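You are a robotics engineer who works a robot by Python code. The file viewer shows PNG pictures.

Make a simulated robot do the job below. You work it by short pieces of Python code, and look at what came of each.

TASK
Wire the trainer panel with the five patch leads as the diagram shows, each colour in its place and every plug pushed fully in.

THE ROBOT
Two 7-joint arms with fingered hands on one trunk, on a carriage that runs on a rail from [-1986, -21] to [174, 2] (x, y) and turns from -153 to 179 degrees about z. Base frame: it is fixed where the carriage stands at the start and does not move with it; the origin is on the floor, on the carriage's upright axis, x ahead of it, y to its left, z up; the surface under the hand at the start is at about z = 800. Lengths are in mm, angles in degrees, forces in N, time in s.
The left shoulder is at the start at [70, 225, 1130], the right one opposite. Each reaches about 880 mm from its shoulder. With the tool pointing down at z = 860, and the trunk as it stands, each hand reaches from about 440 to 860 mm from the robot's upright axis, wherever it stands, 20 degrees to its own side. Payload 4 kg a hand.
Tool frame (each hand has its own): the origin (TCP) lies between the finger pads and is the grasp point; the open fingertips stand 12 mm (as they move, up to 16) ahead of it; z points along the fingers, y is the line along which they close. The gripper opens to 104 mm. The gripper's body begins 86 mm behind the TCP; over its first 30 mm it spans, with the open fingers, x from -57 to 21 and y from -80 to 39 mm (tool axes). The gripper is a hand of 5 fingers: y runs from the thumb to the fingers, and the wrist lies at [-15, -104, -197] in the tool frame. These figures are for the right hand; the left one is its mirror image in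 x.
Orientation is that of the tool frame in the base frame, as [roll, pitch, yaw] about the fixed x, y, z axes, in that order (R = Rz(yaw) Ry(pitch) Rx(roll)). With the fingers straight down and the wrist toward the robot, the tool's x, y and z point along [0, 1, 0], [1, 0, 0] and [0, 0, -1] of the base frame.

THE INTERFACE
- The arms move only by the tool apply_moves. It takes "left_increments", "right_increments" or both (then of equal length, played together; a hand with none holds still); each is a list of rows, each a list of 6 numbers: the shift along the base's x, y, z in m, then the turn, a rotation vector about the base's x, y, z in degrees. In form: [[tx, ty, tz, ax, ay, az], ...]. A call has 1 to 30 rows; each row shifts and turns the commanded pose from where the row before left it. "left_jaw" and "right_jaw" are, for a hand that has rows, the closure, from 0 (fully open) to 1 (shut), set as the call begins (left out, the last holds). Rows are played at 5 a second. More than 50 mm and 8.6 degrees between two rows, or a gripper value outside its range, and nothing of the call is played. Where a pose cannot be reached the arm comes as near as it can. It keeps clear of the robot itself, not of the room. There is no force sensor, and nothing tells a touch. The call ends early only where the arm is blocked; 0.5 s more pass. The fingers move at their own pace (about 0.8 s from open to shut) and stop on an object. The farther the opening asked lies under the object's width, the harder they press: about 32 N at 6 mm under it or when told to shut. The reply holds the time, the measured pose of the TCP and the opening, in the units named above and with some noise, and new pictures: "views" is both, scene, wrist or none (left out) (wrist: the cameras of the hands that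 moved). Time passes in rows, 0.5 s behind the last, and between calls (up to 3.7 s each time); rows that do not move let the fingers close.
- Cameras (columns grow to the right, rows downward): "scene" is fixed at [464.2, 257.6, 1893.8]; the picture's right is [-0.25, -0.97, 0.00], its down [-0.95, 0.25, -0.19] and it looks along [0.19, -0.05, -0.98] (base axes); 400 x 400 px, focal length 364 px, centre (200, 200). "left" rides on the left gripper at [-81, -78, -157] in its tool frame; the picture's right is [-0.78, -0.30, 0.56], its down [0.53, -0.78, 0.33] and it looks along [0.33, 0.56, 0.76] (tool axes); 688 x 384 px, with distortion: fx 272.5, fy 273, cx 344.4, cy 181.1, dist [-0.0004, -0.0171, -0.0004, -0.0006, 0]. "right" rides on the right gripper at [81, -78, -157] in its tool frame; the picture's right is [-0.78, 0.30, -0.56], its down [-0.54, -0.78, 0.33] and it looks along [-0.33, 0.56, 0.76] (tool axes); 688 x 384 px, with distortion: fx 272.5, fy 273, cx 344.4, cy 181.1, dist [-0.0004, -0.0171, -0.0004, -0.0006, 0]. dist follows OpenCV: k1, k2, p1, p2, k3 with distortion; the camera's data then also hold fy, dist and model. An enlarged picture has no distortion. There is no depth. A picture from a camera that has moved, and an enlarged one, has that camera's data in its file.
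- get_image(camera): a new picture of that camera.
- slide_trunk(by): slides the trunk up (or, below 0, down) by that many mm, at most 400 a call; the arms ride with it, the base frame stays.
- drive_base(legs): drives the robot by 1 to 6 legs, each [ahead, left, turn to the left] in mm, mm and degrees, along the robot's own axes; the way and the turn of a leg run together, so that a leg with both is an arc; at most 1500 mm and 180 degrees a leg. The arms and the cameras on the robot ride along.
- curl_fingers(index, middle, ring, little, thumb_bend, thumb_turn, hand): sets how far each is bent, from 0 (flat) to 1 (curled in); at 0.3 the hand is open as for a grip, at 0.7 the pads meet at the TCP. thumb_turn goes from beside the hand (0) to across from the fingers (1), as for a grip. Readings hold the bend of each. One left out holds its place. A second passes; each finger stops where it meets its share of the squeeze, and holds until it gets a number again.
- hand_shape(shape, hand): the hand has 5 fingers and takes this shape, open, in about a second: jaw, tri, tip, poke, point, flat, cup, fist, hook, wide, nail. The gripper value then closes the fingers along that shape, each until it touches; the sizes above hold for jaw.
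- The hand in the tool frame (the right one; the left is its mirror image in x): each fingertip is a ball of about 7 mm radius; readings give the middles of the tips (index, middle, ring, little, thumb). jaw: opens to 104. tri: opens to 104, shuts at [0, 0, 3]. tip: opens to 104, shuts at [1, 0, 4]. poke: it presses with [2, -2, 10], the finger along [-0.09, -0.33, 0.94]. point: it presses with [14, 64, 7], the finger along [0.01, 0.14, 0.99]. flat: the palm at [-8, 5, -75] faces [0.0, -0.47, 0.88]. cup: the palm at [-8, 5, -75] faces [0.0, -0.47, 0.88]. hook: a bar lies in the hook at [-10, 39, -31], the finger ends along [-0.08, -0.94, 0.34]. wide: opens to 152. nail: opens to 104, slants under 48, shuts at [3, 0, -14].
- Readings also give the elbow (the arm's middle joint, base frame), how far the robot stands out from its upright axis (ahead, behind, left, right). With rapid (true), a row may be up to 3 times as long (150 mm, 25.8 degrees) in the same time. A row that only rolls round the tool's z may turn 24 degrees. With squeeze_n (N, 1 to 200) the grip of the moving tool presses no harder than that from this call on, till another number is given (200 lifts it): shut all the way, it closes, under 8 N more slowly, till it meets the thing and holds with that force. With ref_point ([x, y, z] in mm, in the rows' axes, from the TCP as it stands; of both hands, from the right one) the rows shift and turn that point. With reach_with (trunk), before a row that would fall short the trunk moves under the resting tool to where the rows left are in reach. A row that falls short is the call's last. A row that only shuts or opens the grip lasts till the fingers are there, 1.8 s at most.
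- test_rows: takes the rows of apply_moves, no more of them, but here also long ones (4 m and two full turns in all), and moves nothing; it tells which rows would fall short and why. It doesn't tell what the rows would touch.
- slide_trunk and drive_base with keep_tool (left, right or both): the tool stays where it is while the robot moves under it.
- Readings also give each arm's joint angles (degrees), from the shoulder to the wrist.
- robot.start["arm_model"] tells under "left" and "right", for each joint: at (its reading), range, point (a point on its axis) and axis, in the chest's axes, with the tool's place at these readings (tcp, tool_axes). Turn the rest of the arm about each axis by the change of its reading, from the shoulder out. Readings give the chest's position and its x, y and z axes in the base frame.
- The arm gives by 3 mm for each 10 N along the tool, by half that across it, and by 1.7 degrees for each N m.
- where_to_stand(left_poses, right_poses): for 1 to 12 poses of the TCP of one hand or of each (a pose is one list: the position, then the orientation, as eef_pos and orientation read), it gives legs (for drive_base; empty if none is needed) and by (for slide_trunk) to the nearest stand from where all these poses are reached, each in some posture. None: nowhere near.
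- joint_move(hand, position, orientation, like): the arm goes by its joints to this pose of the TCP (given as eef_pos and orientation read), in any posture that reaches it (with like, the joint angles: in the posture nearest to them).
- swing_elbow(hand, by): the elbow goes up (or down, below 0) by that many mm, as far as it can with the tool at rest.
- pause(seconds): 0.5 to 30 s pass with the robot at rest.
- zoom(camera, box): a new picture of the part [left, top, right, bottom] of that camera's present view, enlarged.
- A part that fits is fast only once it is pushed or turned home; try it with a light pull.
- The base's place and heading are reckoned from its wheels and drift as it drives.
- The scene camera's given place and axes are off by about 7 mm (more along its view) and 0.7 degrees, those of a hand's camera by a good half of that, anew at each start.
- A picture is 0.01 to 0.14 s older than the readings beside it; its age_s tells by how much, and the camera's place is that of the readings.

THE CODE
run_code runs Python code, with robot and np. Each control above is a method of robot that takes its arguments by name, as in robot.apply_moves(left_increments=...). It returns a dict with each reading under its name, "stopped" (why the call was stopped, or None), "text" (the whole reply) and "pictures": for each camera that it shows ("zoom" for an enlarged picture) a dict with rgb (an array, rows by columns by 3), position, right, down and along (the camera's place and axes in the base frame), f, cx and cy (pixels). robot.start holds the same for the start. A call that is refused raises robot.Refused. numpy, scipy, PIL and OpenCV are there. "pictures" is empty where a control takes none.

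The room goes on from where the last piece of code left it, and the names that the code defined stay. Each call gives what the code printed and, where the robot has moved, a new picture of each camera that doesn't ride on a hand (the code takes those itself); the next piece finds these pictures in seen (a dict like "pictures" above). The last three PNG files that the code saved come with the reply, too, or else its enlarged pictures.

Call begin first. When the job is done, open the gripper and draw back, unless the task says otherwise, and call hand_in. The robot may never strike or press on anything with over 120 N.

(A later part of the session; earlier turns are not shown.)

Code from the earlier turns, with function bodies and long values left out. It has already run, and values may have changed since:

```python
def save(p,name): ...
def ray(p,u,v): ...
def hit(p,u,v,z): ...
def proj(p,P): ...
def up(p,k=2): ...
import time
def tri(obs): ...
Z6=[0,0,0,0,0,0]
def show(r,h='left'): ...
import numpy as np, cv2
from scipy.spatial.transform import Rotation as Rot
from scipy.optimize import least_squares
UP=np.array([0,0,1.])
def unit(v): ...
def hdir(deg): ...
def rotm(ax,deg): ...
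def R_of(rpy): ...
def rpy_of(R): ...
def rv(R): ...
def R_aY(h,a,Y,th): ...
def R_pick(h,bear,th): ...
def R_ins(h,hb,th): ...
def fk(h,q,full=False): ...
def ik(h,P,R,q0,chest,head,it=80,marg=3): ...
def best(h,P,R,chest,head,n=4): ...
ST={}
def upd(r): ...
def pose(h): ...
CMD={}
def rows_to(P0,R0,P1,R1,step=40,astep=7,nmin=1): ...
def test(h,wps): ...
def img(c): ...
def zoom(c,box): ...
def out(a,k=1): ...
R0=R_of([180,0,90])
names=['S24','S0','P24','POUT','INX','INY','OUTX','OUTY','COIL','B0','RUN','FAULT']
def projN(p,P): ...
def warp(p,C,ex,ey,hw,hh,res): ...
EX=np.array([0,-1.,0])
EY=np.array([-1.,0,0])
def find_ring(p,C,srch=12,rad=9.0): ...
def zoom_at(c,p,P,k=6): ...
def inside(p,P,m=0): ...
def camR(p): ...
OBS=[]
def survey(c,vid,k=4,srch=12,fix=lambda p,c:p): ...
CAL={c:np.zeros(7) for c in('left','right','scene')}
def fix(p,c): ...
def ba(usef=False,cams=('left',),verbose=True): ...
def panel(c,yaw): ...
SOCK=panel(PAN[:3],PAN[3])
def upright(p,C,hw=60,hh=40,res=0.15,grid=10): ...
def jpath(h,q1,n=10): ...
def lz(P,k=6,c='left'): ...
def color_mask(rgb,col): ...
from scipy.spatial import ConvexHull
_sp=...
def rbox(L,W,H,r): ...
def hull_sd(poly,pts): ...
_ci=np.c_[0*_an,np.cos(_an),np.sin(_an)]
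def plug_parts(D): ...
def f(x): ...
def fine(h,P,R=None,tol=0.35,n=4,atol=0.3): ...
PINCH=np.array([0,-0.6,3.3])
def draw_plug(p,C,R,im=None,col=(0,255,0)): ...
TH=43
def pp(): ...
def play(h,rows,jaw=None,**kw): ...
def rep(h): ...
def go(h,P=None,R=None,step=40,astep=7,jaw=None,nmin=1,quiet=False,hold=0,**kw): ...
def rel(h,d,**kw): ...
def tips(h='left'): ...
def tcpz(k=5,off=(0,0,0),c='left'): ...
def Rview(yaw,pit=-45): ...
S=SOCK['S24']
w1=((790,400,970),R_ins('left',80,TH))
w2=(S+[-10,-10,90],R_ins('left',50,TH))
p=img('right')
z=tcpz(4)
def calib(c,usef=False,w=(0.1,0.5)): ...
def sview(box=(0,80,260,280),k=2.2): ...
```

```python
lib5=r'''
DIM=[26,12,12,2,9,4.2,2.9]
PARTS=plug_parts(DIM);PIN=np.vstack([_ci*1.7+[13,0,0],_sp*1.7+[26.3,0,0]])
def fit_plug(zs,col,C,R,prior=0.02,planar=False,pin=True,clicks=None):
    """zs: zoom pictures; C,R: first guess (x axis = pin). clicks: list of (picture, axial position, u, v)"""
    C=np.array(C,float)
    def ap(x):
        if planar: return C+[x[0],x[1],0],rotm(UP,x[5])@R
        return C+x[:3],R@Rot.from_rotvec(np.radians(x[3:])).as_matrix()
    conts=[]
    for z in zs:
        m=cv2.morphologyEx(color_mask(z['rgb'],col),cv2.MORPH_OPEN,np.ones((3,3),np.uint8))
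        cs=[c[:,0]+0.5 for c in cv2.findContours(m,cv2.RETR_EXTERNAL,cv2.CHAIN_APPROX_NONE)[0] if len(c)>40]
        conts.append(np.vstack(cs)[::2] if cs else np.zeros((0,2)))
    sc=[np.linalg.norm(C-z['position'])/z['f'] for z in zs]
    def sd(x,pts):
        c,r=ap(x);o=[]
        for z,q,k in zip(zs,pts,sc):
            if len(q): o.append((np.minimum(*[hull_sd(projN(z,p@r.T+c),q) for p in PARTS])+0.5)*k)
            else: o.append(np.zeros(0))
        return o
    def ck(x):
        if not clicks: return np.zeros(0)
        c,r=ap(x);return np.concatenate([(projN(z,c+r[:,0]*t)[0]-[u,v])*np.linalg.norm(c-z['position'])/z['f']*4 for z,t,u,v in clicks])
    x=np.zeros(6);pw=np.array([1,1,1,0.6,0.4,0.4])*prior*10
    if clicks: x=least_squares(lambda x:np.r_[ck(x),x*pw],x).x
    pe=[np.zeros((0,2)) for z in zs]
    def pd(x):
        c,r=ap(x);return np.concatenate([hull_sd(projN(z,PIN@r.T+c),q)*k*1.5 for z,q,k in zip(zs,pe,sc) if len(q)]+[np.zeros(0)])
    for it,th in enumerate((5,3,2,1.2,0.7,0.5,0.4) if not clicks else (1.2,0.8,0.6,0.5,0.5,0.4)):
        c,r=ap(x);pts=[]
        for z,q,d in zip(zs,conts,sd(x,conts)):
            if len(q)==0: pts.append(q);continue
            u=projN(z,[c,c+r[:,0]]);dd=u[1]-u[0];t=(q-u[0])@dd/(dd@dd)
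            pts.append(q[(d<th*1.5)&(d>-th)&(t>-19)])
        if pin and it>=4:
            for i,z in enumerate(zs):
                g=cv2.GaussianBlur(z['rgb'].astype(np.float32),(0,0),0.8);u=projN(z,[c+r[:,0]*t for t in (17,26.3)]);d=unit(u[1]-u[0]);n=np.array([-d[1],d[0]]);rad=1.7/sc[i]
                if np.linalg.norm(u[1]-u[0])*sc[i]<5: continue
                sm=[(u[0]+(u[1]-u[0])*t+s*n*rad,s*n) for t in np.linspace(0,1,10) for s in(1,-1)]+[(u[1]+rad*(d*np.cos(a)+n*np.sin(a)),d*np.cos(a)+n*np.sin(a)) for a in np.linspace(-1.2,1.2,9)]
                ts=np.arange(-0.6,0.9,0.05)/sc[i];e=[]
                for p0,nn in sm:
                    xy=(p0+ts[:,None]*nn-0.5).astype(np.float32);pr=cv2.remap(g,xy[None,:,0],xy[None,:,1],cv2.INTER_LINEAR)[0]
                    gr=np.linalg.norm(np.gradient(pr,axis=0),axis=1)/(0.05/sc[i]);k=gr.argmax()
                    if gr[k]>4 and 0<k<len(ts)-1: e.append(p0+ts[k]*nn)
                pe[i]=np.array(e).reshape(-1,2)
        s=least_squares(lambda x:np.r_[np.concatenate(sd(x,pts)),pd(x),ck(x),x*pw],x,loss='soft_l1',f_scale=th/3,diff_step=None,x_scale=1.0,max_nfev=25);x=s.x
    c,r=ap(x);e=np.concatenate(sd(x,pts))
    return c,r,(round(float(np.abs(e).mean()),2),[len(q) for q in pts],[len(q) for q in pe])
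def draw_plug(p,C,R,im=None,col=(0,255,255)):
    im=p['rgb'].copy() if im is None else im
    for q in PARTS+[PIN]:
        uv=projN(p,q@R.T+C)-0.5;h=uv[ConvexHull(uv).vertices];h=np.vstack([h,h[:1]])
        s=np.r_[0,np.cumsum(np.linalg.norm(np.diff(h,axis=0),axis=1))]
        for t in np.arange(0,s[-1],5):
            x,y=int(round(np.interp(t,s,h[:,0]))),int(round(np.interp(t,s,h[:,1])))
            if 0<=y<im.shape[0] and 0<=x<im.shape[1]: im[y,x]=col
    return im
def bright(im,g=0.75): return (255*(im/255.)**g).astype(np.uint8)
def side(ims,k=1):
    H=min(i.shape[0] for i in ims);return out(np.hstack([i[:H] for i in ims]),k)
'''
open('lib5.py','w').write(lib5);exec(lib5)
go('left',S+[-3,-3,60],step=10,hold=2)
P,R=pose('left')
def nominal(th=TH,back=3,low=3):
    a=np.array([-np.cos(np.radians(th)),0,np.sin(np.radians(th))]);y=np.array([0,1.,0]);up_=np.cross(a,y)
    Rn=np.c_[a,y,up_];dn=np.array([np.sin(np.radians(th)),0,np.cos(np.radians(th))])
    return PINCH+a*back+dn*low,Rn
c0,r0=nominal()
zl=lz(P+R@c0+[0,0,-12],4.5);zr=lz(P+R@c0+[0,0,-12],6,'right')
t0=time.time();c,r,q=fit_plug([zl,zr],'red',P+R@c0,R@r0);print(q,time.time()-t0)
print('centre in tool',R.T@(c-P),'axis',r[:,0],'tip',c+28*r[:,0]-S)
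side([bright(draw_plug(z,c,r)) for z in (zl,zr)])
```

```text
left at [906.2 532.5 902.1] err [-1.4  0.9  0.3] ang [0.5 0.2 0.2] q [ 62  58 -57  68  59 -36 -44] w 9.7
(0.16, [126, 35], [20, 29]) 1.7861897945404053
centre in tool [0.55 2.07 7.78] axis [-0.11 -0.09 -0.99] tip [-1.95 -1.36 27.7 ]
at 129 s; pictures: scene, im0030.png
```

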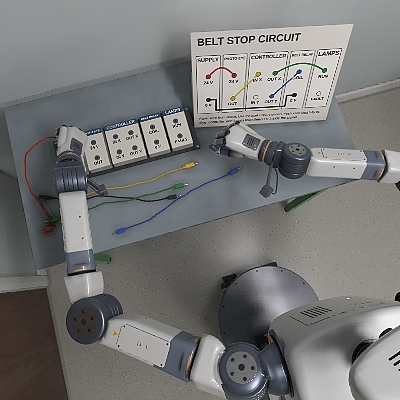

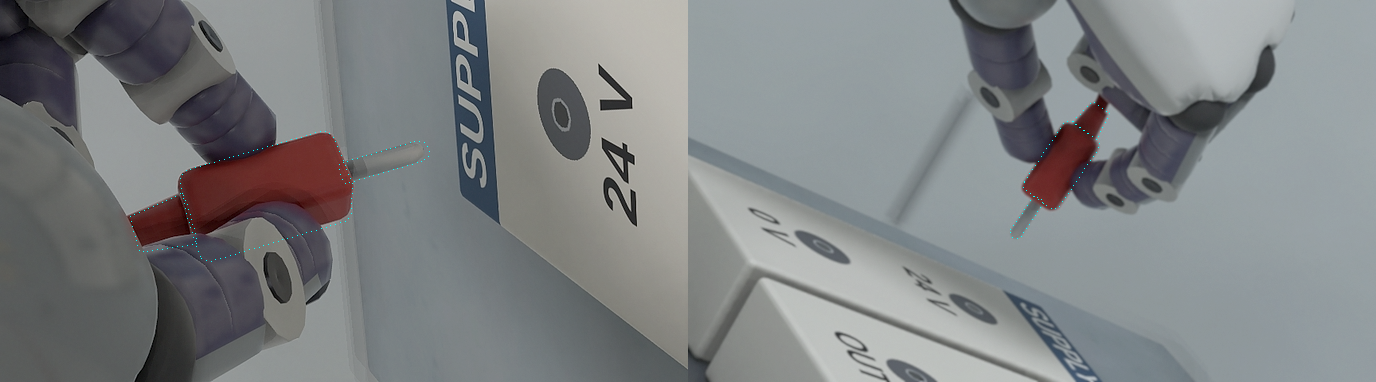

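```python
lib6=r'''
def find_ring2(p,C,srch=5):
    res=0.2;hw=srch+13;rad=8.0
    w=warp(p,C,EX,EY,hw,hw,res).astype(np.float32);g=w.mean(2)
    n=int(11/res);yy,xx=np.mgrid[-n:n+1,-n:n+1];T=(np.hypot(xx,yy)*res>rad).astype(np.float32)
    m=cv2.matchTemplate(g,T,cv2.TM_CCOEFF_NORMED);_,sc,_,loc=cv2.minMaxLoc(m);c=np.array(loc,float)+n
    if sc<0.45: return None
    gs=cv2.GaussianBlur(g,(0,0),1.0);an=np.linspace(0,2*np.pi,90,endpoint=False)
    v=unit((np.array(C)-p['position'])*[1,1,0]);a0=np.arctan2(v@EY,v@EX)
    for it,sw in enumerate((2.5,1.5)):
        rr=np.arange(rad-sw,rad+sw,0.05)/res
        mx=(c[0]+np.cos(an)[:,None]*rr).astype(np.float32);my=(c[1]+np.sin(an)[:,None]*rr).astype(np.float32)
        pr=cv2.remap(gs,mx,my,cv2.INTER_LINEAR);d=cv2.GaussianBlur(np.gradient(pr,axis=1),(0,0),sigmaX=3,sigmaY=0.01);k=d.argmax(1);st=d.max(1)
        ok=(st>0.25*np.percentile(st,80))&(pr[:,0]>15)&(k>0)&(k<len(rr)-1)
        pts=np.c_[c[0]+np.cos(an)*rr[k],c[1]+np.sin(an)*rr[k]][ok];a=an[ok]
        if len(pts)<50: return None
        f=lambda x:np.hypot(pts[:,0]-x[0],pts[:,1]-x[1])-x[2]-x[3]*np.cos(2*(a-a0))
        s=least_squares(f,[c[0],c[1],rad/res,0],loss='cauchy',f_scale=0.7);c=s.x[:2]
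    if (np.abs(s.fun)*res<0.35).sum()<45: return None
    return np.array(C)+(c[0]*res-hw)*EX+(c[1]*res-hw)*EY
ANC={'left':np.zeros(3),'right':np.zeros(3)}
def anchor(z,c,n,alt=()):
    for m in (n,)+tuple(alt):
        S=SOCK[m]
        if not inside(z,S,10): continue
        X=find_ring2(z,S,7)
        if X is not None:
            d=unit(X-z['position']);e=S-X;ANC[c]=e-d*(e@d);break
    else: m=None
    z=dict(z);z['position']=z['position']+ANC[c];return z,m
HELD={}
def mark(z,im,S):
    for a in np.linspace(0,2*np.pi,24,endpoint=False):
        for rr in (8,):
            x,y=np.round(projN(z,S+rr*np.array([np.cos(a),np.sin(a),0]))[0]-0.5).astype(int)
            if 0<=y<im.shape[0] and 0<=x<im.shape[1]: im[y,x]=(255,255,0)
    return im
def meas(n,col,show=True,kl=5,pin=True,useR=True,k=1):
    S=SOCK[n];P,R=pose('left');c0=P+R@HELD['c'];r0=R@HELD['r'];mid=(c0+S)/2+[0,0,3]
    alt=(names[names.index(n)^1],)
    zl,a1=anchor(lz(mid,kl),'left',n,alt);P,R=pose('left');zs=[zl];a2=None
    if useR: zr,a2=anchor(lz(mid,6,'right'),'right',n,alt);zs.append(zr)
    c0=P+R@HELD['c']+ANC['left']
    c,r,q=fit_plug(zs,col,c0,R@HELD['r'],pin=pin)
    HELD['c']=R.T@(c-ANC['left']-P);HELD['r']=R.T@r;HELD['tip']=c+28*r[:,0]-S;HELD['ax']=r[:,0];HELD['zs']=zs;HELD['cw']=c;HELD['rw']=r
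    print(' tip-S',HELD['tip'],'tilt',np.degrees(r[:2,0]).round(1),'c_tool',HELD['c'].round(1),q,a1,a2,ANC['left'].round(1),ANC['right'].round(1),'err',(P-CMD['left'][0]).round(1))
    if show: side([mark(z,bright(draw_plug(z,c,r)),S) for z in zs],k)
def aim(n,h,turn=1.0,step=6):
    """put the pin tip h above the socket and make the plug upright"""
    S=SOCK[n];P,R=pose('left');ax=R@HELD['r'][:,0];w=np.cross(ax,-UP);Rc=Rot.from_rotvec(w*turn*np.arcsin(min(1,np.linalg.norm(w)))/max(1e-9,np.linalg.norm(w))).as_matrix()
    Rn=Rc@CMD['left'][1];Rm=Rc@R
    Pn=S+[0,0,h]-ANC['left']-Rm@(HELD['c']+28*HELD['r'][:,0])
    go('left',Pn,Rn,step=step,astep=2.5,hold=2,quiet=True)
'''
open('lib6.py','w').write(lib6);exec(lib6)
P,R=pose('left');HELD['c']=R.T@(c-P);HELD['r']=R.T@r
meas('S24','red',False);aim('S24',10);meas('S24','red');rep('left')
```

```text
tip-S [-1.54 -0.77 26.76] tilt [-5.9 -5.2] c_tool [0.8 2.4 8.5] (0.16, [138, 49], [20, 27]) S24 S24 [-0.5  0.2 -0.6] [0.  0.  0.1] err [-1.4  0.9  0.3]
 tip-S [-1.35  0.48  9.84] tilt [0.6 0.1] c_tool [0.9 1.8 8.4] (0.18, [141, 44], [28, 26]) S24 S24 [-0.2  0.5  0.1] [-0.   0.1  0.2] err [-1.4 -0.2 -1. ]
left at [903.  530.1 883.6] err [-1.4 -0.2 -1. ] ang [ 0.2 -0.2  0.2] q [ 54  59 -55  73  42 -29 -32] w 9.7
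at 131 s; pictures: scene, im0031.png
```

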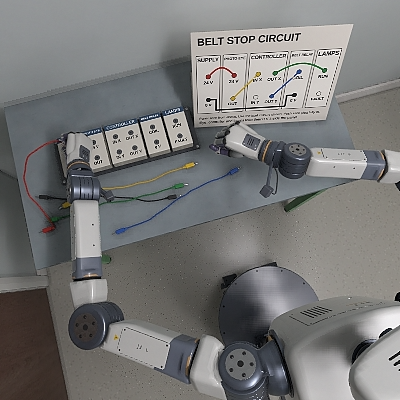

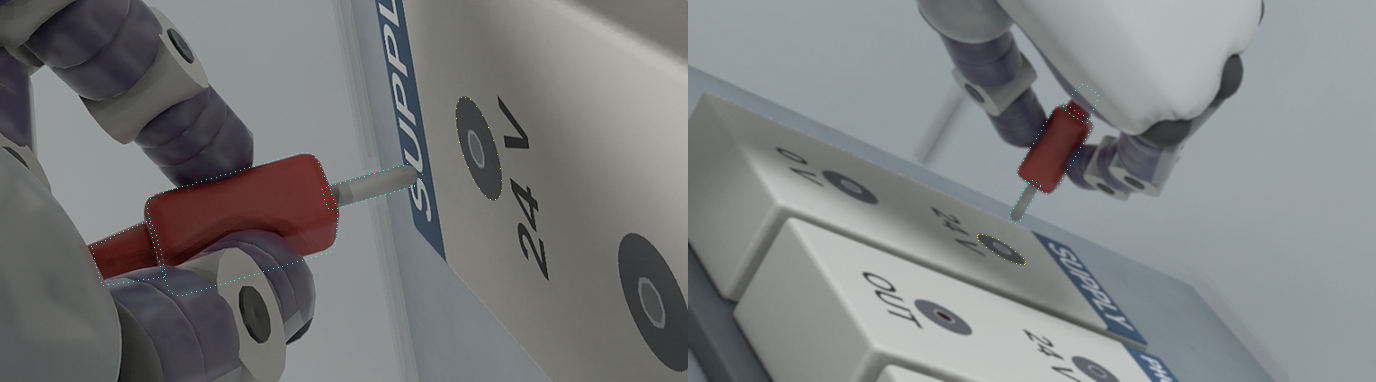

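```python
def nudge(h,g=0.8):
    t=HELD['tip'];rel('left',[-g*t[0],-g*t[1],h-t[2]],step=3,hold=2,quiet=True)
nudge(3);meas('S24','red',False)
nudge(2.5);meas('S24','red',kl=6);rep('left')
```

```text
tip-S [-0.6   0.03  2.49] tilt [-0.8 -0.8] c_tool [1.9 1.6 9.8] (0.17, [139, 45], [26, 26]) S24 S24 [-0.3 -0.  -1. ] [ 0.1 -0.   0.1] err [-1.9 -0.8 -0.4]
 tip-S [ 0.55 -0.15  2.6 ] tilt [-0.6 -0.5] c_tool [-1.   2.1  9.6] (0.16, [167, 44], [23, 24]) S24 S24 [-0.1  0.4  0.4] [0.  0.1 0.2] err [-0.8  0.2  0.5]
left at [905.2 530.1 878.3] err [-0.8  0.2  0.5] ang [ 0.3 -0.2  0.2] q [ 54  58 -55  72  41 -28 -32] w 9.7
at 132 s; pictures: scene, im0032.png
```

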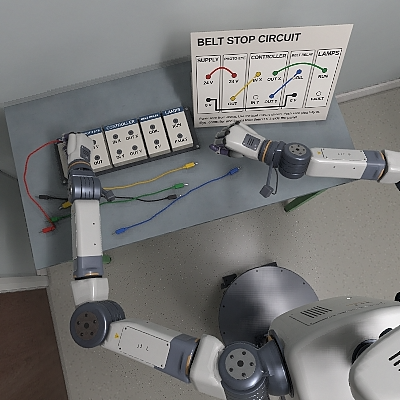

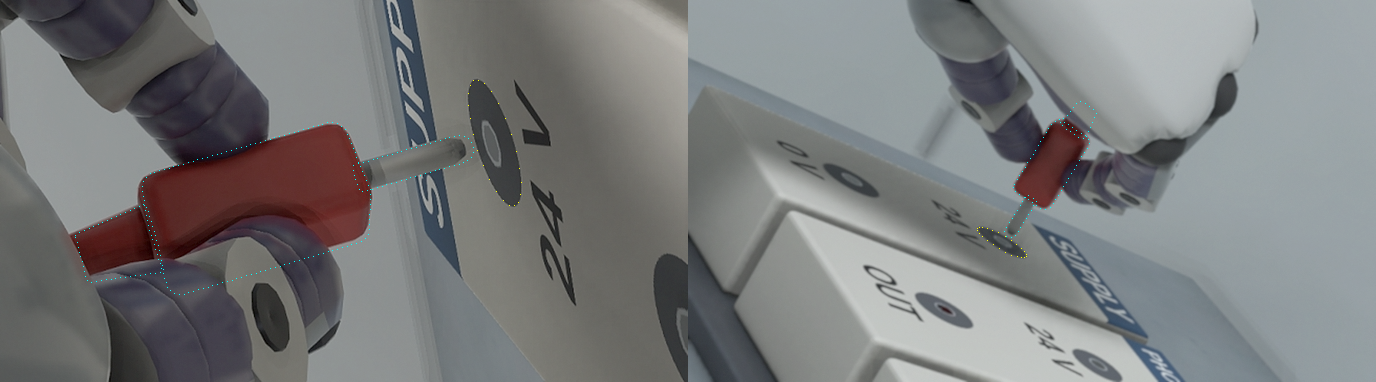

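```python
_Rs=R_of([180,0,90]);_pl=dict(position=np.array([281.,431.2,1221.5]))
r=robot.pause(seconds=3);upd(r);r2=robot.get_image(camera='left');print([k for k in r2 if k not in('pictures',)]);p=r2['pictures']['left'];P,R=pose('left')
print(R.T@(p['position']-P),R.T@camR(p))
RCT=np.array([[-0.7752,0.5363,0.3339],[-0.2974,-0.776,0.5561],[0.5574,0.3318,0.761]]);TCT=np.array([-80.5,-77.1,-158.9])
meas('S24','red',False)
t=HELD['tip'];rel('left',[-0.6*t[0],-0.6*t[1],-4.5-t[2]],step=2,hold=2)
meas('S24','red',kl=6,pin=False);print(ST['left_fingertips'])
```

```text
['stopped', 'text', 'taken']
[ -81.39  -76.68 -156.71] [[-0.78  0.54  0.33]
 [-0.3  -0.78  0.56]
 [ 0.55  0.33  0.76]]
 tip-S [ 0.27 -0.34  2.43] tilt [-1.7 -1. ] c_tool [-1.   2.2  9.9] (0.16, [139, 41], [25, 26]) S24 S24 [-0.1  0.3  0.4] [0.  0.  0.1] err [-0.9  0.2  0.4]
left at [904.8 530.8 870.9] err [-1.   0.7  0.1] ang [ 0.3 -0.2  0.2] q [ 54  58 -55  71  41 -27 -32] w 9.8
 tip-S [ 0.86  0.98 -3.64] tilt [ 0.1 -0.1] c_tool [1.5 1.7 9. ] (0.12, [162, 47], [0, 0]) S24 S24 [-0.1 -0.4 -0.9] [0.1 0.  0.2] err [-1.   0.7  0.1]
[[-0.9, 10.2, 3.7], [8.1, -1.7, -57.9], [25.0, -3.8, -65.2], [37.3, -5.7, -69.8], [-1.4, -11.9, 2.6]]
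at 137 s; pictures: scene, im0033.png
```

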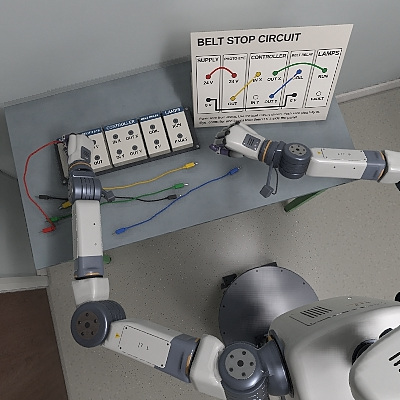

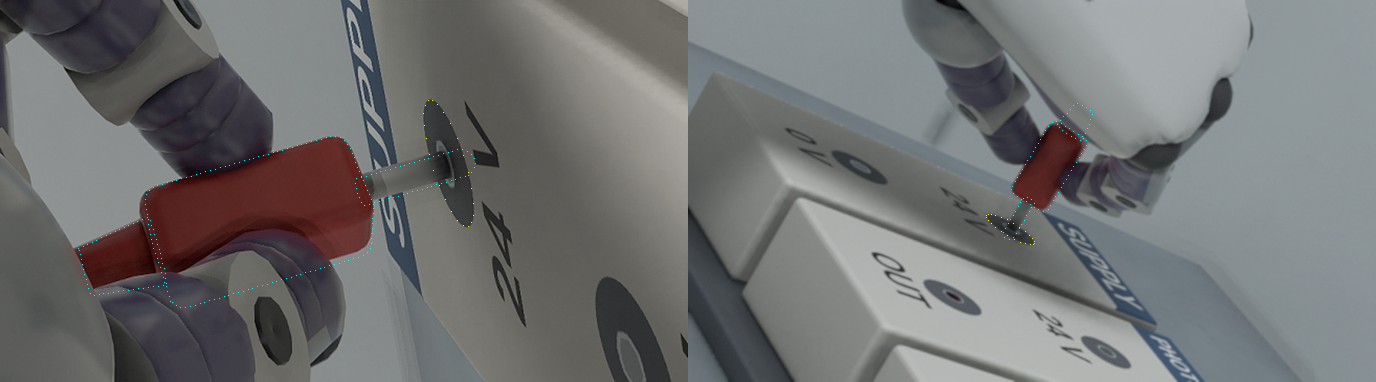

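```python
play('left',[Z6]*2,jaw=1.0,squeeze_n=24)
for i in range(3):
    rel('left',[0,0,-3.5],step=2,hold=2);meas('S24','red',i==2,kl=6,pin=False);print(ST['left_fingertips'][0],ST['left_fingertips'][4])
```

```text
left at [904.2 529.5 869.4] err [-1.6 -0.6  2.1] ang [ 0.1 -0.1  0.1] q [ 53  58 -55  71  41 -27 -31] w 7.3
 tip-S [ 0.32  0.72 -5.4 ] tilt [0.8 1. ] c_tool [ 0.3  0.2 10.1] (0.13, [149, 45], [0, 0]) S24 S24 [ 0.6 -0.9  0.5] [-0.1  0.1  0.2] err [-1.6 -0.6  2.1]
[-1.6, 9.0, 4.5] [0.3, -11.4, 2.2]
left at [904.  530.1 866.8] err [-1.8 -0.   3. ] ang [ 0.2 -0.3  0.2] q [ 53  58 -55  71  40 -26 -31] w 6.8
 tip-S [ 0.72  0.87 -8.27] tilt [0.8 1.3] c_tool [1.3 2.  9.4] (0.13, [148, 40], [0, 0]) S24 S24 [-0.1 -0.3 -1.1] [-0.2 -0.  -0.4] err [-1.8 -0.   3. ]
[-1.6, 9.0, 4.5] [-1.1, -10.8, 1.6]
left at [903.8 529.5 865.8] err [-2.  -0.6  5.5] ang [ 0.4 -0.4  0.2] q [ 53  58 -55  71  40 -26 -31] w 6.8
 tip-S [ 0.38  0.77 -8.99] tilt [0.2 2.3] c_tool [1.2 2.1 9.4] (0.14, [147, 45], [0, 0]) S24 S24 [-0.  -0.3 -0.7] [-0.3  0.1 -0.3] err [-2.  -0.6  5.5]
[-2.0, 9.9, 4.9] [0.3, -11.0, 1.5]
at 141 s; pictures: scene, im0034.png
```

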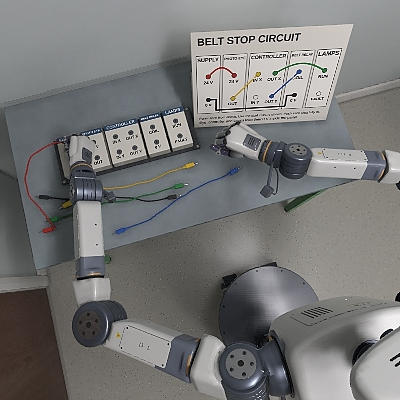

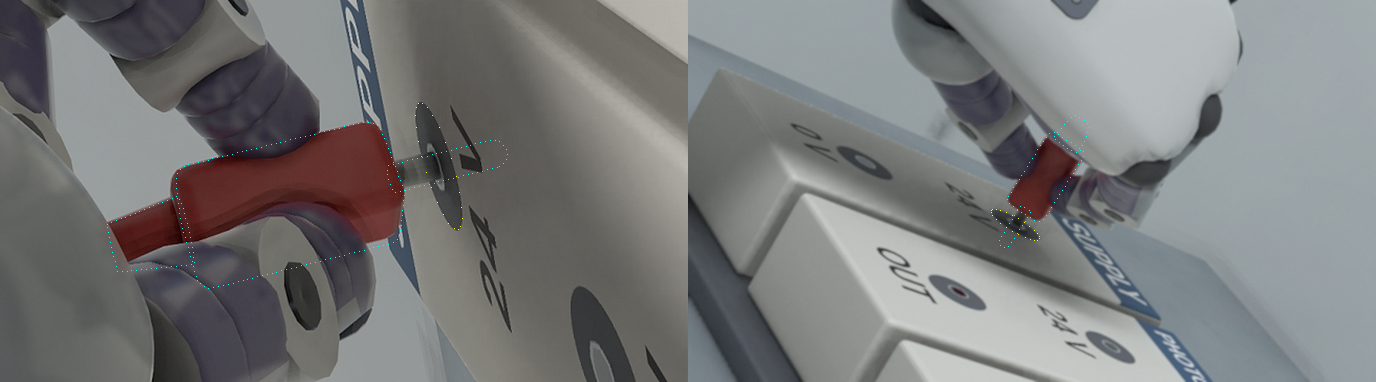

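```python
rel('left',[0.2,0.8,-1.5],step=2,hold=2);meas('S24','red',False,kl=6,pin=False)
rel('left',[0.2,0.3,-2],step=2,hold=2);meas('S24','red',True,kl=6,pin=False);print(ST['left_fingertips'][0],ST['left_fingertips'][4])
```

```text
left at [904.8 530.6 864.4] err [-1.2 -0.3  5.6] ang [ 0.3 -0.4  0.2] q [ 53  58 -55  70  40 -26 -31] w 6.8
 tip-S [ 0.49  0.8  -9.25] tilt [-0.   1.2] c_tool [1.1 2.2 8.1] (0.13, [147, 46], [0, 0]) S24 S24 [-0.1  0.2 -0.2] [-0.3  0.  -0.4] err [-1.2 -0.3  5.6]
left at [905.2 528.9 862.8] err [-1.  -2.3  6. ] ang [ 0.3 -0.5  0.1] q [ 53  57 -55  70  40 -26 -31] w 6.6
 tip-S [ 0.47  0.88 -9.91] tilt [-0.9  1.7] c_tool [3.5 1.7 8. ] (0.12, [144, 43], [0, 0]) S24 S24 [-0.5  0.3 -1.3] [ 0.6 -0.8 -1.2] err [-1.  -2.3  6. ]
[-0.7, 9.1, 3.8] [0.3, -11.0, 1.5]
at 142 s; pictures: scene, im0035.png
```

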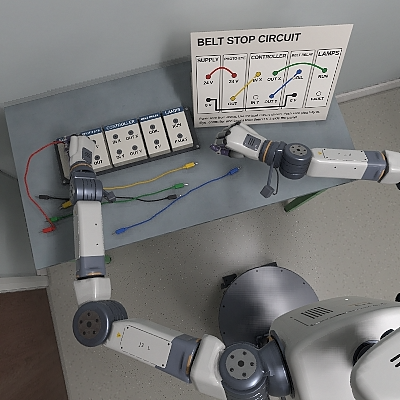

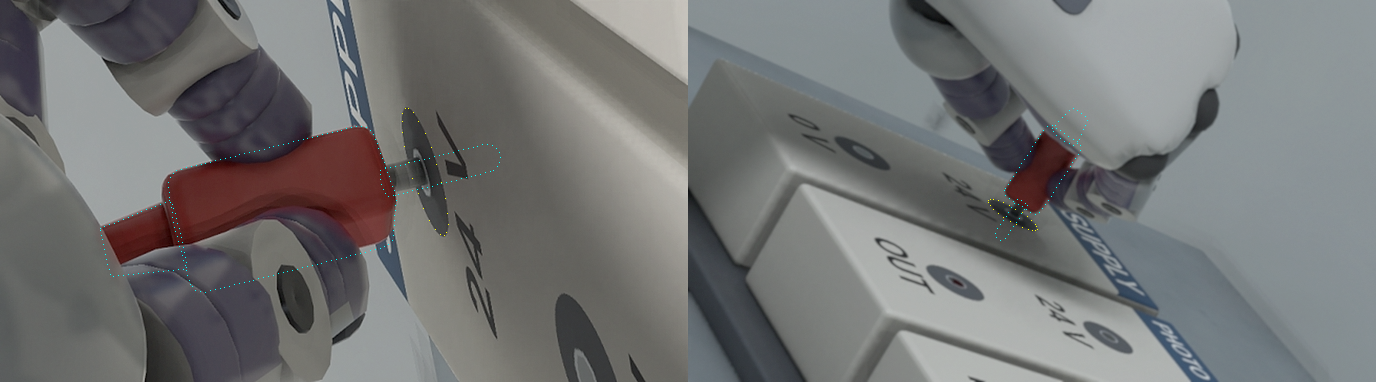

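```python
play('left',[Z6]*2,jaw=1.0,squeeze_n=34)
for i in range(2):
    rel('left',[0,0,-2.5],step=1.3,hold=2);meas('S24','red',i==1,kl=6,pin=False);print(ST['left_fingertips'][0],ST['left_fingertips'][4])
```

```text
left at [904.1 529.  861.9] err [-2.1 -2.2  7.6] ang [ 0.3 -0.5  0.3] q [ 52  57 -55  70  40 -26 -31] w 6.2
 tip-S [  0.27   0.7  -10.35] tilt [0.2 2. ] c_tool [1.8 2.2 8.5] (0.14, [151, 40], [0, 0]) S24 S24 [-0.2  0.7  0.8] [ 0.6 -0.7 -1.1] err [-2.1 -2.2  7.6]
[-0.8, 9.4, 4.3] [0.0, -10.2, 2.6]
left at [904.5 529.7 858.8] err [-1.7 -1.5  7. ] ang [ 0.3 -0.5  0.3] q [ 52  57 -55  70  40 -25 -31] w 6.3
 tip-S [  0.82   1.62 -13.29] tilt [-0.2  1.3] c_tool [2.3 2.1 8.9] (0.14, [144, 25], [0, 0]) None S0 [-0.2  0.7  0.8] [ 0.4 -0.7 -1.4] err [-1.7 -1.5  7. ]
[-0.8, 9.4, 4.3] [-1.2, -9.6, 2.0]
at 144 s; pictures: scene, im0036.png
```

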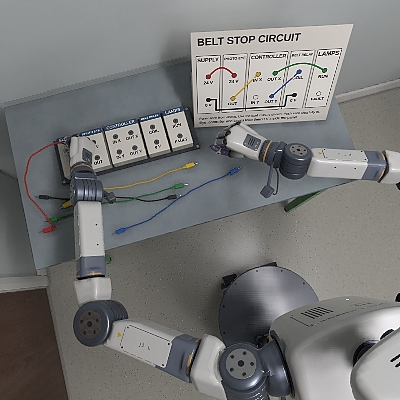

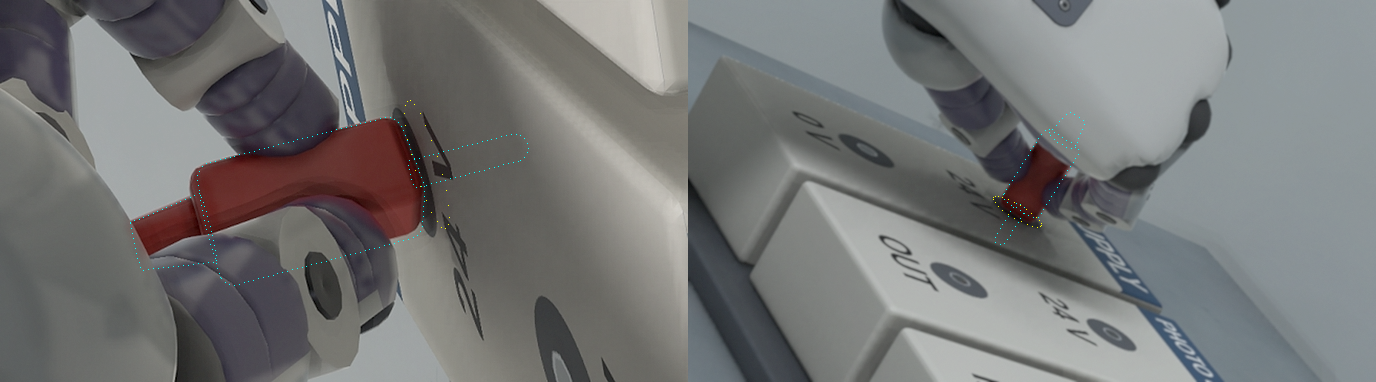

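```python
def seat(n,k=1):
    S=SOCK[n];ims=[]
    for c in('left','right'):
        z=lz(S+[0,0,8],6,c);ims.append(bright(upright(z,S+[0,0,9],24,16,0.075,0)[0],0.65))
    side(ims,k)
rel('left',[0,0,-1.5],step=1.3,hold=2)
P,R=pose('left');go('left',P+[0.8,0.3,0],step=2,hold=2)
seat('S24')
rel('left',[0,0,2.0],step=1,hold=2);seat('S24')
```

```text
left at [904.2 529.5 858.6] err [-2.  -1.7  8.3] ang [ 0.3 -0.6  0.2] q [ 52  57 -55  70  39 -25 -30] w 6.3
left at [903.9 530.6 859. ] err [-1.1  0.8  0.4] ang [ 0.4 -0.1  0.2] q [ 52  57 -55  70  40 -26 -31] w 6.2
left at [903.8 530.6 859.3] err [-1.2  0.8 -1.3] ang [0.4 0.  0.3] q [ 52  58 -55  71  40 -26 -31] w 6.2
at 148 s; pictures: scene, im0037.png, im0038.png
```

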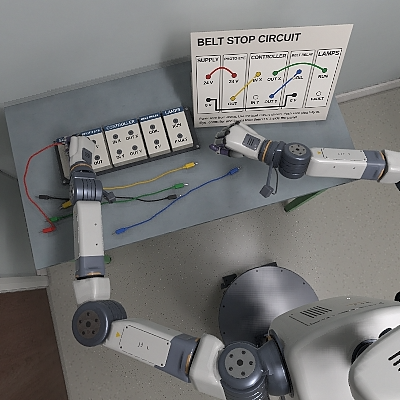

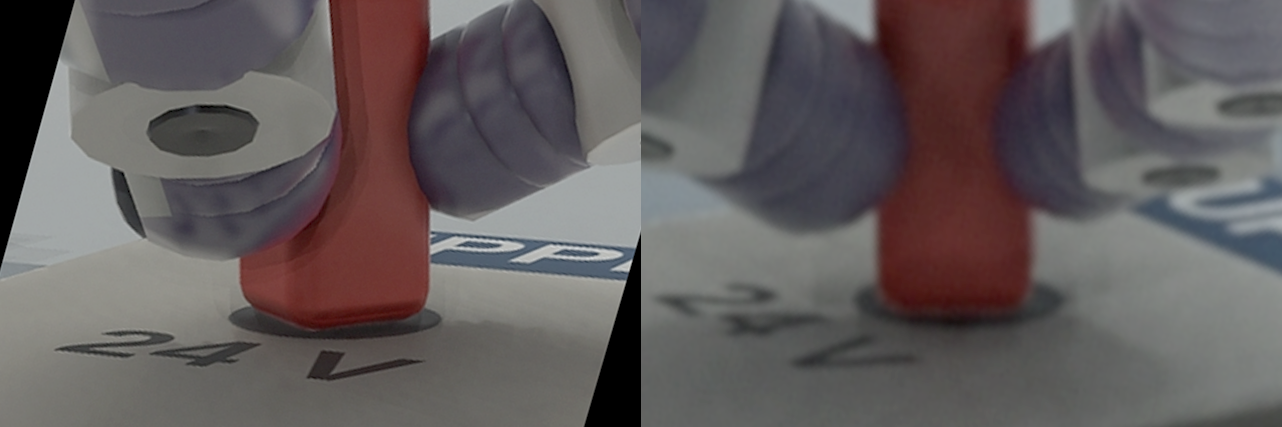

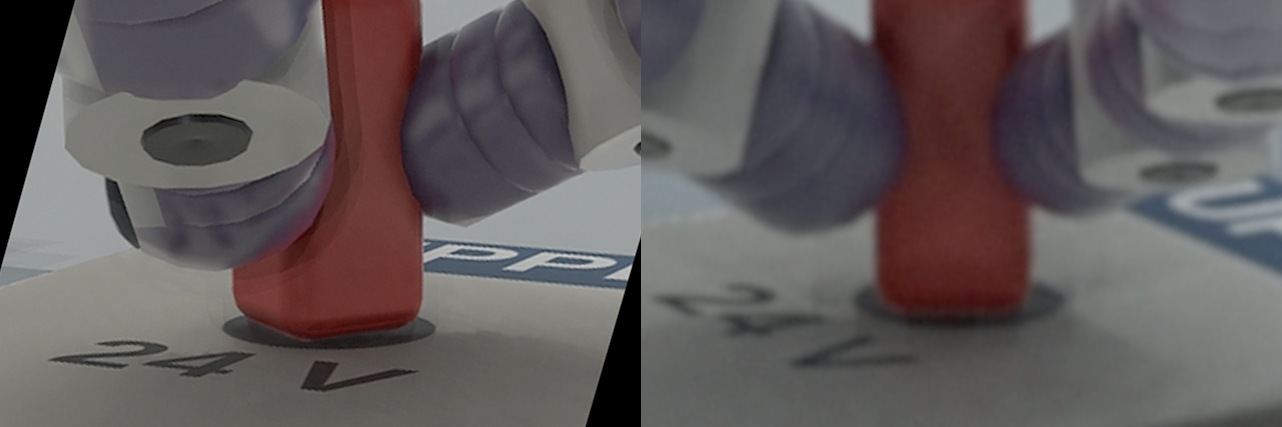

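```python
def release(back=45,up_=60,jaw=0.74):
    play('left',[Z6]*4,jaw=jaw)
    R=CMD['left'][1];h=unit(R[:,2]*[1,1,0])
    rel('left',-h*back*0.5+[0,0,6],step=6,quiet=True);rel('left',-h*back*0.5+[0,0,15],step=10,quiet=True);rel('left',-h*15+[0,0,up_],step=20)
rel('left',[0,0,-5],step=2,hold=1);rel('left',[0,0,3.5],step=2,hold=1)
release()
p=img('left');out(p,1.5)
go('right',[740,20,960],Rview(50,-35))
go('left',[760,430,1040],R_ins('left',70,70))
ps=sview((0,100,200,270))
```

```text
left at [903.6 530.3 858.5] err [-1.4  0.5  2.9] ang [ 0.5 -0.1  0.3] q [ 52  57 -55  70  39 -26 -31] w 6.3
left at [903.8 530.3 858.9] err [-1.2  0.5 -0.2] ang [ 0.4 -0.   0.2] q [ 52  57 -55  70  40 -26 -31] w 6.3
left at [864.6 484.2 939.8] err [-1.1 -0.2 -0.3] ang [ 0.4 -0.1  0.2] q [ 53  65 -51  91  36 -41 -22] w 28.0
right at [739.2  19.4 960.2] err [-0.8 -0.6  0.2] ang [ 0.3  0.1 -0.3] q [ 79  43 -89 114  28 -27  57] w 0.1
left at [ 759.3  429.6 1040.5] err [-0.7 -0.4  0.5] ang [-0.1 -0.2 -0.4] q [ 67  67 -42 100  64 -82  -2] w 28.0
at 157 s; pictures: scene, im0039.png, im0040.png
```

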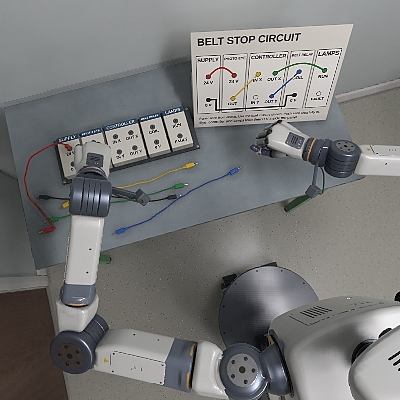

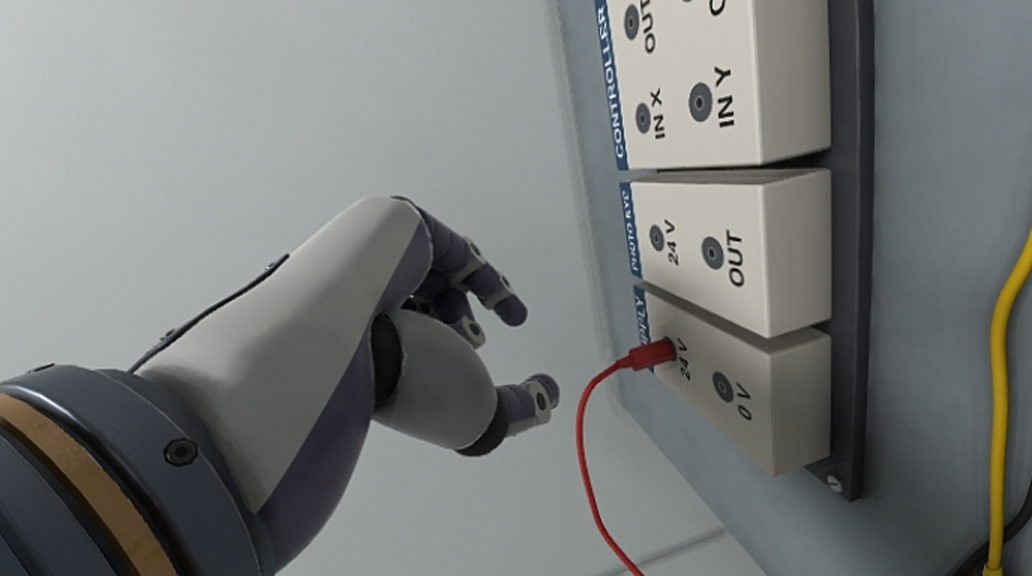

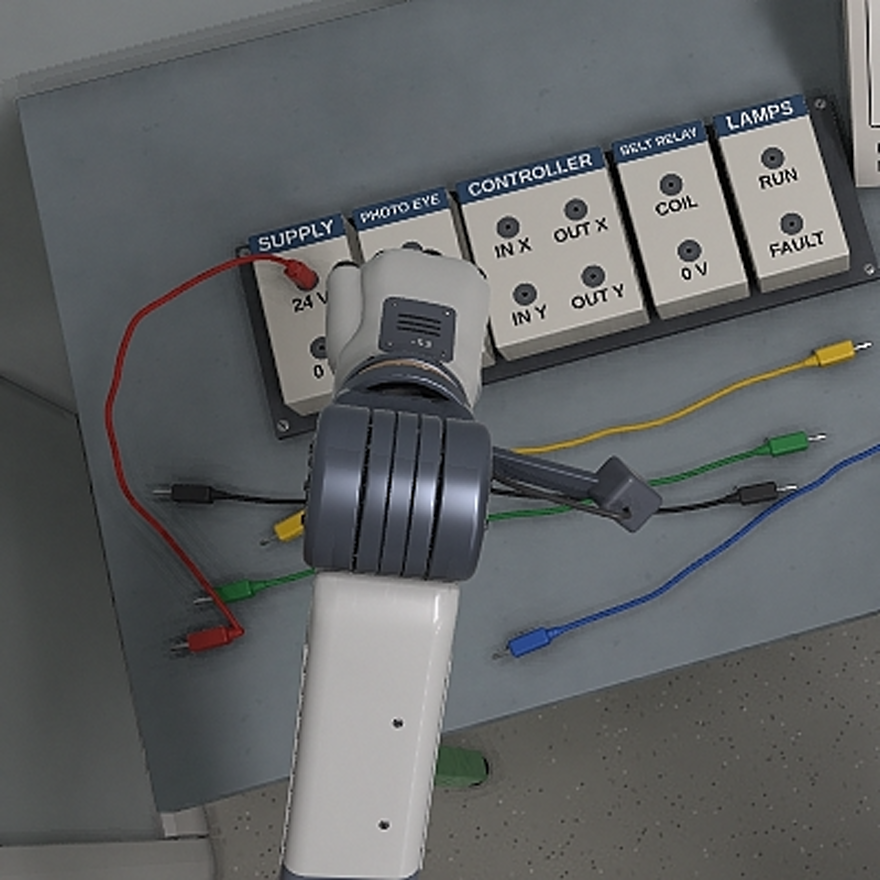

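```python
T=hit(ps,208/2.2,639/2.2,807);print(T,hit(ps,171/2.2,646/2.2,807))
go('left',[680,690,1000],R_pick('left',-90,10))
z=lz(T+[25,-10,0],2.5);out(z,2);zA=z
for cz in (1030,1130,1250,1350):
    s=''
    for b in (60,75,90,100,110):
        bb=best('left',T+[0,0,5],R_pick('left',b,43),np.array([174,1,cz]),0,4);s+=' %d:%s'%(b,'--' if bb[0] else (int(-bb[1]),bb[2].round().astype(int).tolist()))
    print(cz,s)
```

```text
[693.16 658.39 807.  ] [695.02 683.3  807.  ]
left at [679.8 689.2 999.7] err [-0.2 -0.8 -0.3] ang [-0.1  0.  -0.3] q [ 64  77 -36  51  94 -80 -28] w 28.0
1030  60:(26, [50, 4, 44, 78, -77, -83, 108]) 75:(26, [60, 3, 52, 63, -95, -86, 125]) 90:(29, [84, 7, 95, 43, 36, 84, -27]) 100:(11, [82, 20, 91, 16, 43, 103, -14]) 110:--
1130  60:(27, [42, 4, 44, 70, -74, -77, 120]) 75:(27, [50, 8, 45, 54, -82, -87, 137]) 90:(25, [73, 13, 94, 28, 44, 86, -17]) 100:-- 110:--
1250  60:(31, [37, 8, 44, 51, -74, -70, 139]) 75:(24, [66, 13, 119, 26, 19, 65, -11]) 90:-- 100:-- 110:--
1350  60:-- 75:-- 90:-- 100:-- 110:--
at 159 s; pictures: scene, im0041.png
```

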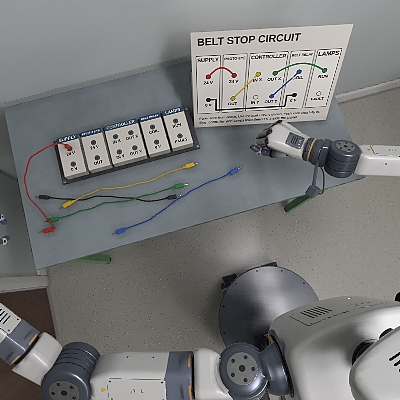

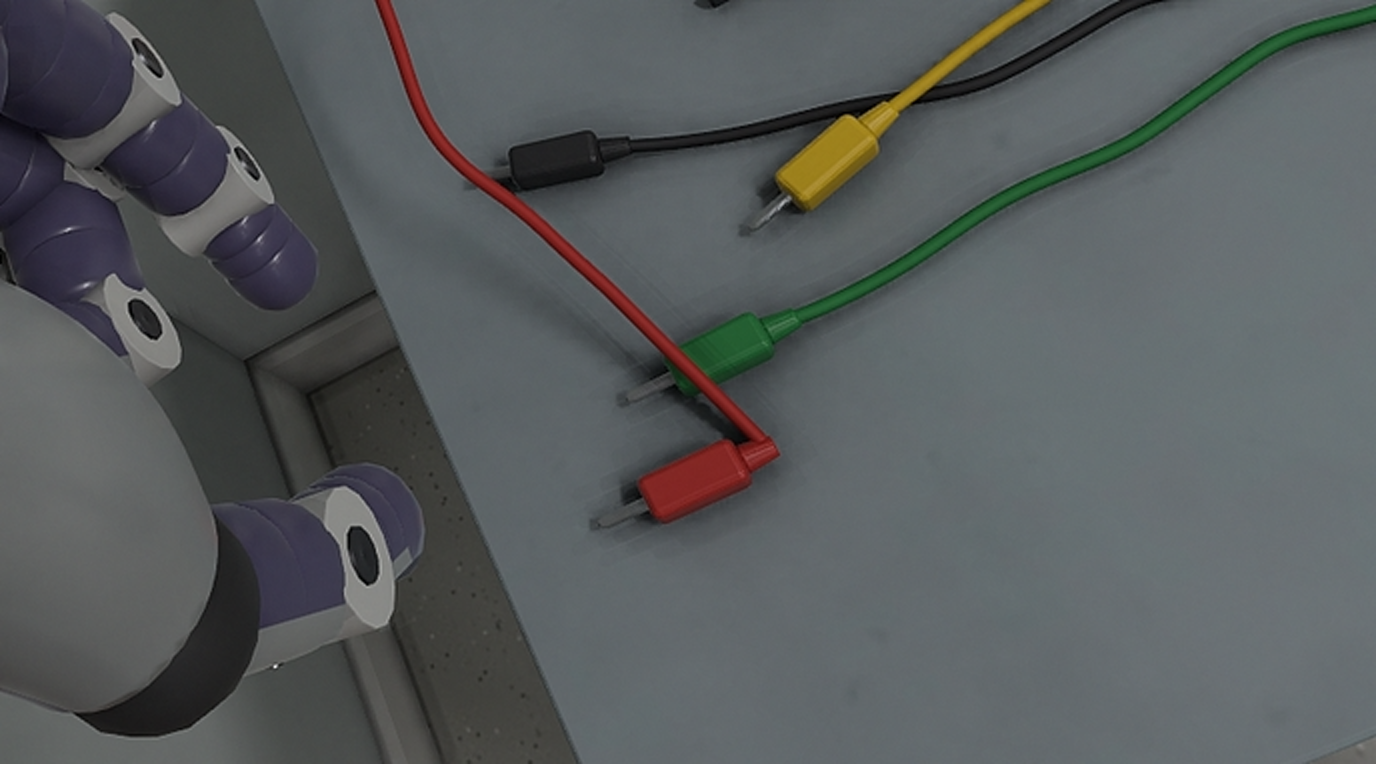

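```python
ZP=806.3
def table_fit(col,C,b,k=6,show=True,clicks=None,zc=ZP):
    C=np.array([C[0],C[1],zc]);z=lz(C+hdir(b)*4,k)
    c,r,q=fit_plug([z],col,C,rotm(UP,b),planar=True,prior=0.003)
    b=np.degrees(np.arctan2(r[1,0],r[0,0]));print(col,c,round(b,1),q)
    if show: out(bright(draw_plug(z,c,r)))
    return c,b
c=hit(zA,695/2,478/2,808);t=hit(zA,595/2,524/2,ZP);b=np.degrees(np.arctan2(*(t-c)[[1,0]]));print(c,b)
Cp,bp=table_fit('red',c,b)
def pickpose(Cp,bp,th,back=3,flip=False,zc=809.2):
    R=R_pick('left',bp+180*flip,th);G=Cp-back*hdir(bp);G[2]=zc;return G-R@PINCH,R
Pp,Rp=pickpose(Cp,bp,28,back=-2,flip=True)
path=[(Pp+[0,0,80],Rp),(Pp,Rp),(Pp+[0,0,50],Rp),((690,560,865),R_pick('left',-20,28)),((690,470,865),R_pick('left',30,28)),((690,440,865),R_pick('left',68,28)),((690,440,812),R_pick('left',68,28))]
print(test('left',path))
```

```text
[692.67 657.02 808.  ] 88.87036047458244
red [692.23 657.98 806.3 ] 89.5 (0.16, [159], [23])
every row is in reach
left fingertips at the last pose, as now bent (base frame): [[671.0, 450.0, 808.0], [682.0, 412.0, 850.0], [678.0, 393.0, 849.0], [674.0, 380.0, 850.0], [710.0, 433.0, 809.0]]
at 159 s; pictures: scene, im0042.png
```

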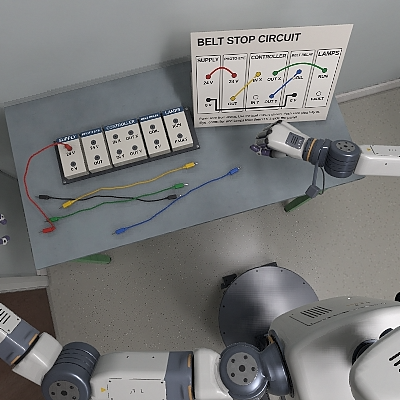

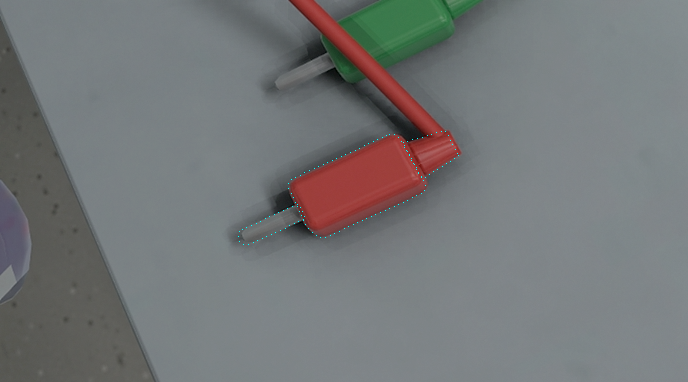

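```python
Pp,Rp=pickpose(Cp,bp,33,back=-2,flip=True)
go('left',Pp+[-1,0,70],Rp,jaw=0.78,squeeze_n=6)
go('left',Pp+[-1,0,22],Rp,step=12,hold=1)
z=lz(Cp+[10,0,8],3.5);out(bright(draw_plug(z,Cp,rotm(UP,bp))))
go('left',Pp+[-0.5,0,6],Rp,step=5,hold=1)
z=lz(Cp+[10,0,8],3.5);out(bright(draw_plug(z,Cp,rotm(UP,bp))));print(tips())
```

```text
left at [692.2 659.3 882.1] err [ 0.3 -2.5  0.1] ang [ 0.1  0.2 -0.4] q [ 64  62 -33  16 103 -87 -44] w 21.5
STOPPED/SHORT None chest axes: [[1.0, 0.0017, 0.0001], [-0.0017, 1.0, -0.0001], [-0.0001, 0.0001, 1.0]] [-1.17 -2.68 23.93]
Traceback (most recent call last):
  File "code40", line 4, in <module>
    go('left',Pp+[-1,0,22],Rp,step=12,hold=1)
    ~~^^^^^^^^^^^^^^^^^^^^^^^^^^^^^^^^^^^^^^^
RuntimeError: short
at 162 s; pictures: scene
```

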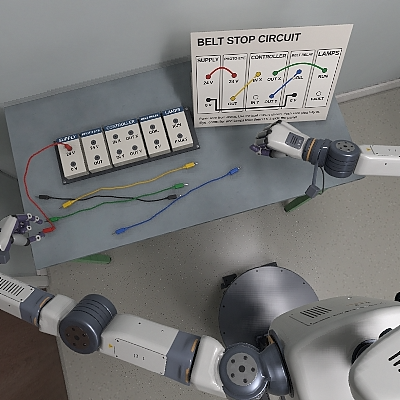

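```python
rep('left');print(ST['chest position'])
go('right',[720,-20,1000],Rview(45,-30))
r=upd(robot.slide_trunk(by=-110,keep_tool='both'));print(r['text'][-300:],r['stopped']);rep('left');rep('right')
r=play('left',[Z6]*3);rep('left');print(ST['left_elbow'],ST['right_elbow'])
```

```text
left at [690.7 659.1 857.9] err [0. 0. 0.] ang [0. 0. 0.] q [ 65  60 -33  10 102 -86 -48] w 21.6
[175.0, 2.1, 1125.9]
right at [ 719.3  -20.  1000.3] err [-0.7  0.   0.3] ang [ 0.4  0.1 -0. ] q [ 89  49 -90 122  40 -35  55] w 0.1
6, 63.6, -38.3, 46.4]
right_elbow: [479.2, -463.0, 1085.6]
trunk travel left (down, up): [-513.0, 427.0]
robot x, y, heading: [175.9, 2.2, 0.4]
stands out: [579.0, 2381.0, 840.0, 527.0]
chest position: [175.0, 1.8, 1016.0]
chest axes: [[1.0, 0.0017, 0.0001], [-0.0017, 1.0, 0.0], [-0.0001, 0.0, 1.0]] None
left at [690.3 658.5 858.9] err [-0.4 -0.6  1. ] ang [ 0.1 -0.  -0. ] q [ 70  67 -35  27 101 -91 -33] w 21.6
right at [ 720.2  -19.9 1000.3] err [0.2 0.1 0.3] ang [ 0.2  0.1 -0.1] q [106  48 -90 119  64 -38  46] w 0.1
left at [690.3 658.5 858.4] err [-0.4 -0.6  0.5] ang [ 0.1 -0.  -0. ] q [ 70  67 -35  27 101 -91 -33] w 21.6
[383.6, 538.9, 981.1] [479.2, -463.0, 1085.6]
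at 166 s; pictures: scene
```

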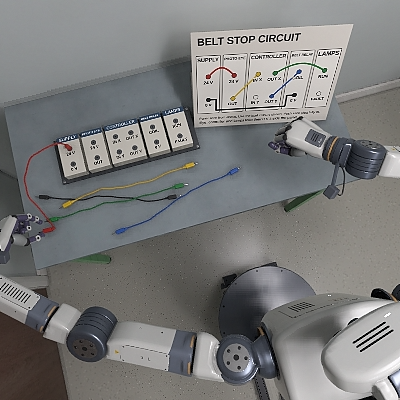

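```python
CMD['left']=(pose('left')[0],CMD['left'][1])
go('left',Pp+[-1,0,22],Rp,step=10,hold=1)
Cp,bp=table_fit('red',Cp,bp,k=4)
Pp,Rp=pickpose(Cp,bp,33,back=-2,flip=True)
go('left',Pp+[-0.5,0,6],Rp,step=5,hold=1)
z=lz(Cp+[10,0,8],3.5);out(bright(draw_plug(z,Cp,rotm(UP,bp))));print(tips())
```

```text
left at [692.2 662.6 834.4] err [0.3 0.8 0.4] ang [ 0.2 -0.3  0.1] q [ 67  66 -34  24 102 -89 -36] w 21.6
red [692.8  658.67 806.3 ] 89.8 (0.13, [118], [10])
left at [693.  663.8 818.7] err [0.1 1.3 0.7] ang [ 0.2 -0.2 -0.4] q [ 66  65 -34  22 102 -88 -38] w 21.6
(array([710.48, 661.17, 815.69]), array([674.49, 661.98, 816.26]))
at 168 s; pictures: scene, im0043.png, im0044.png
```

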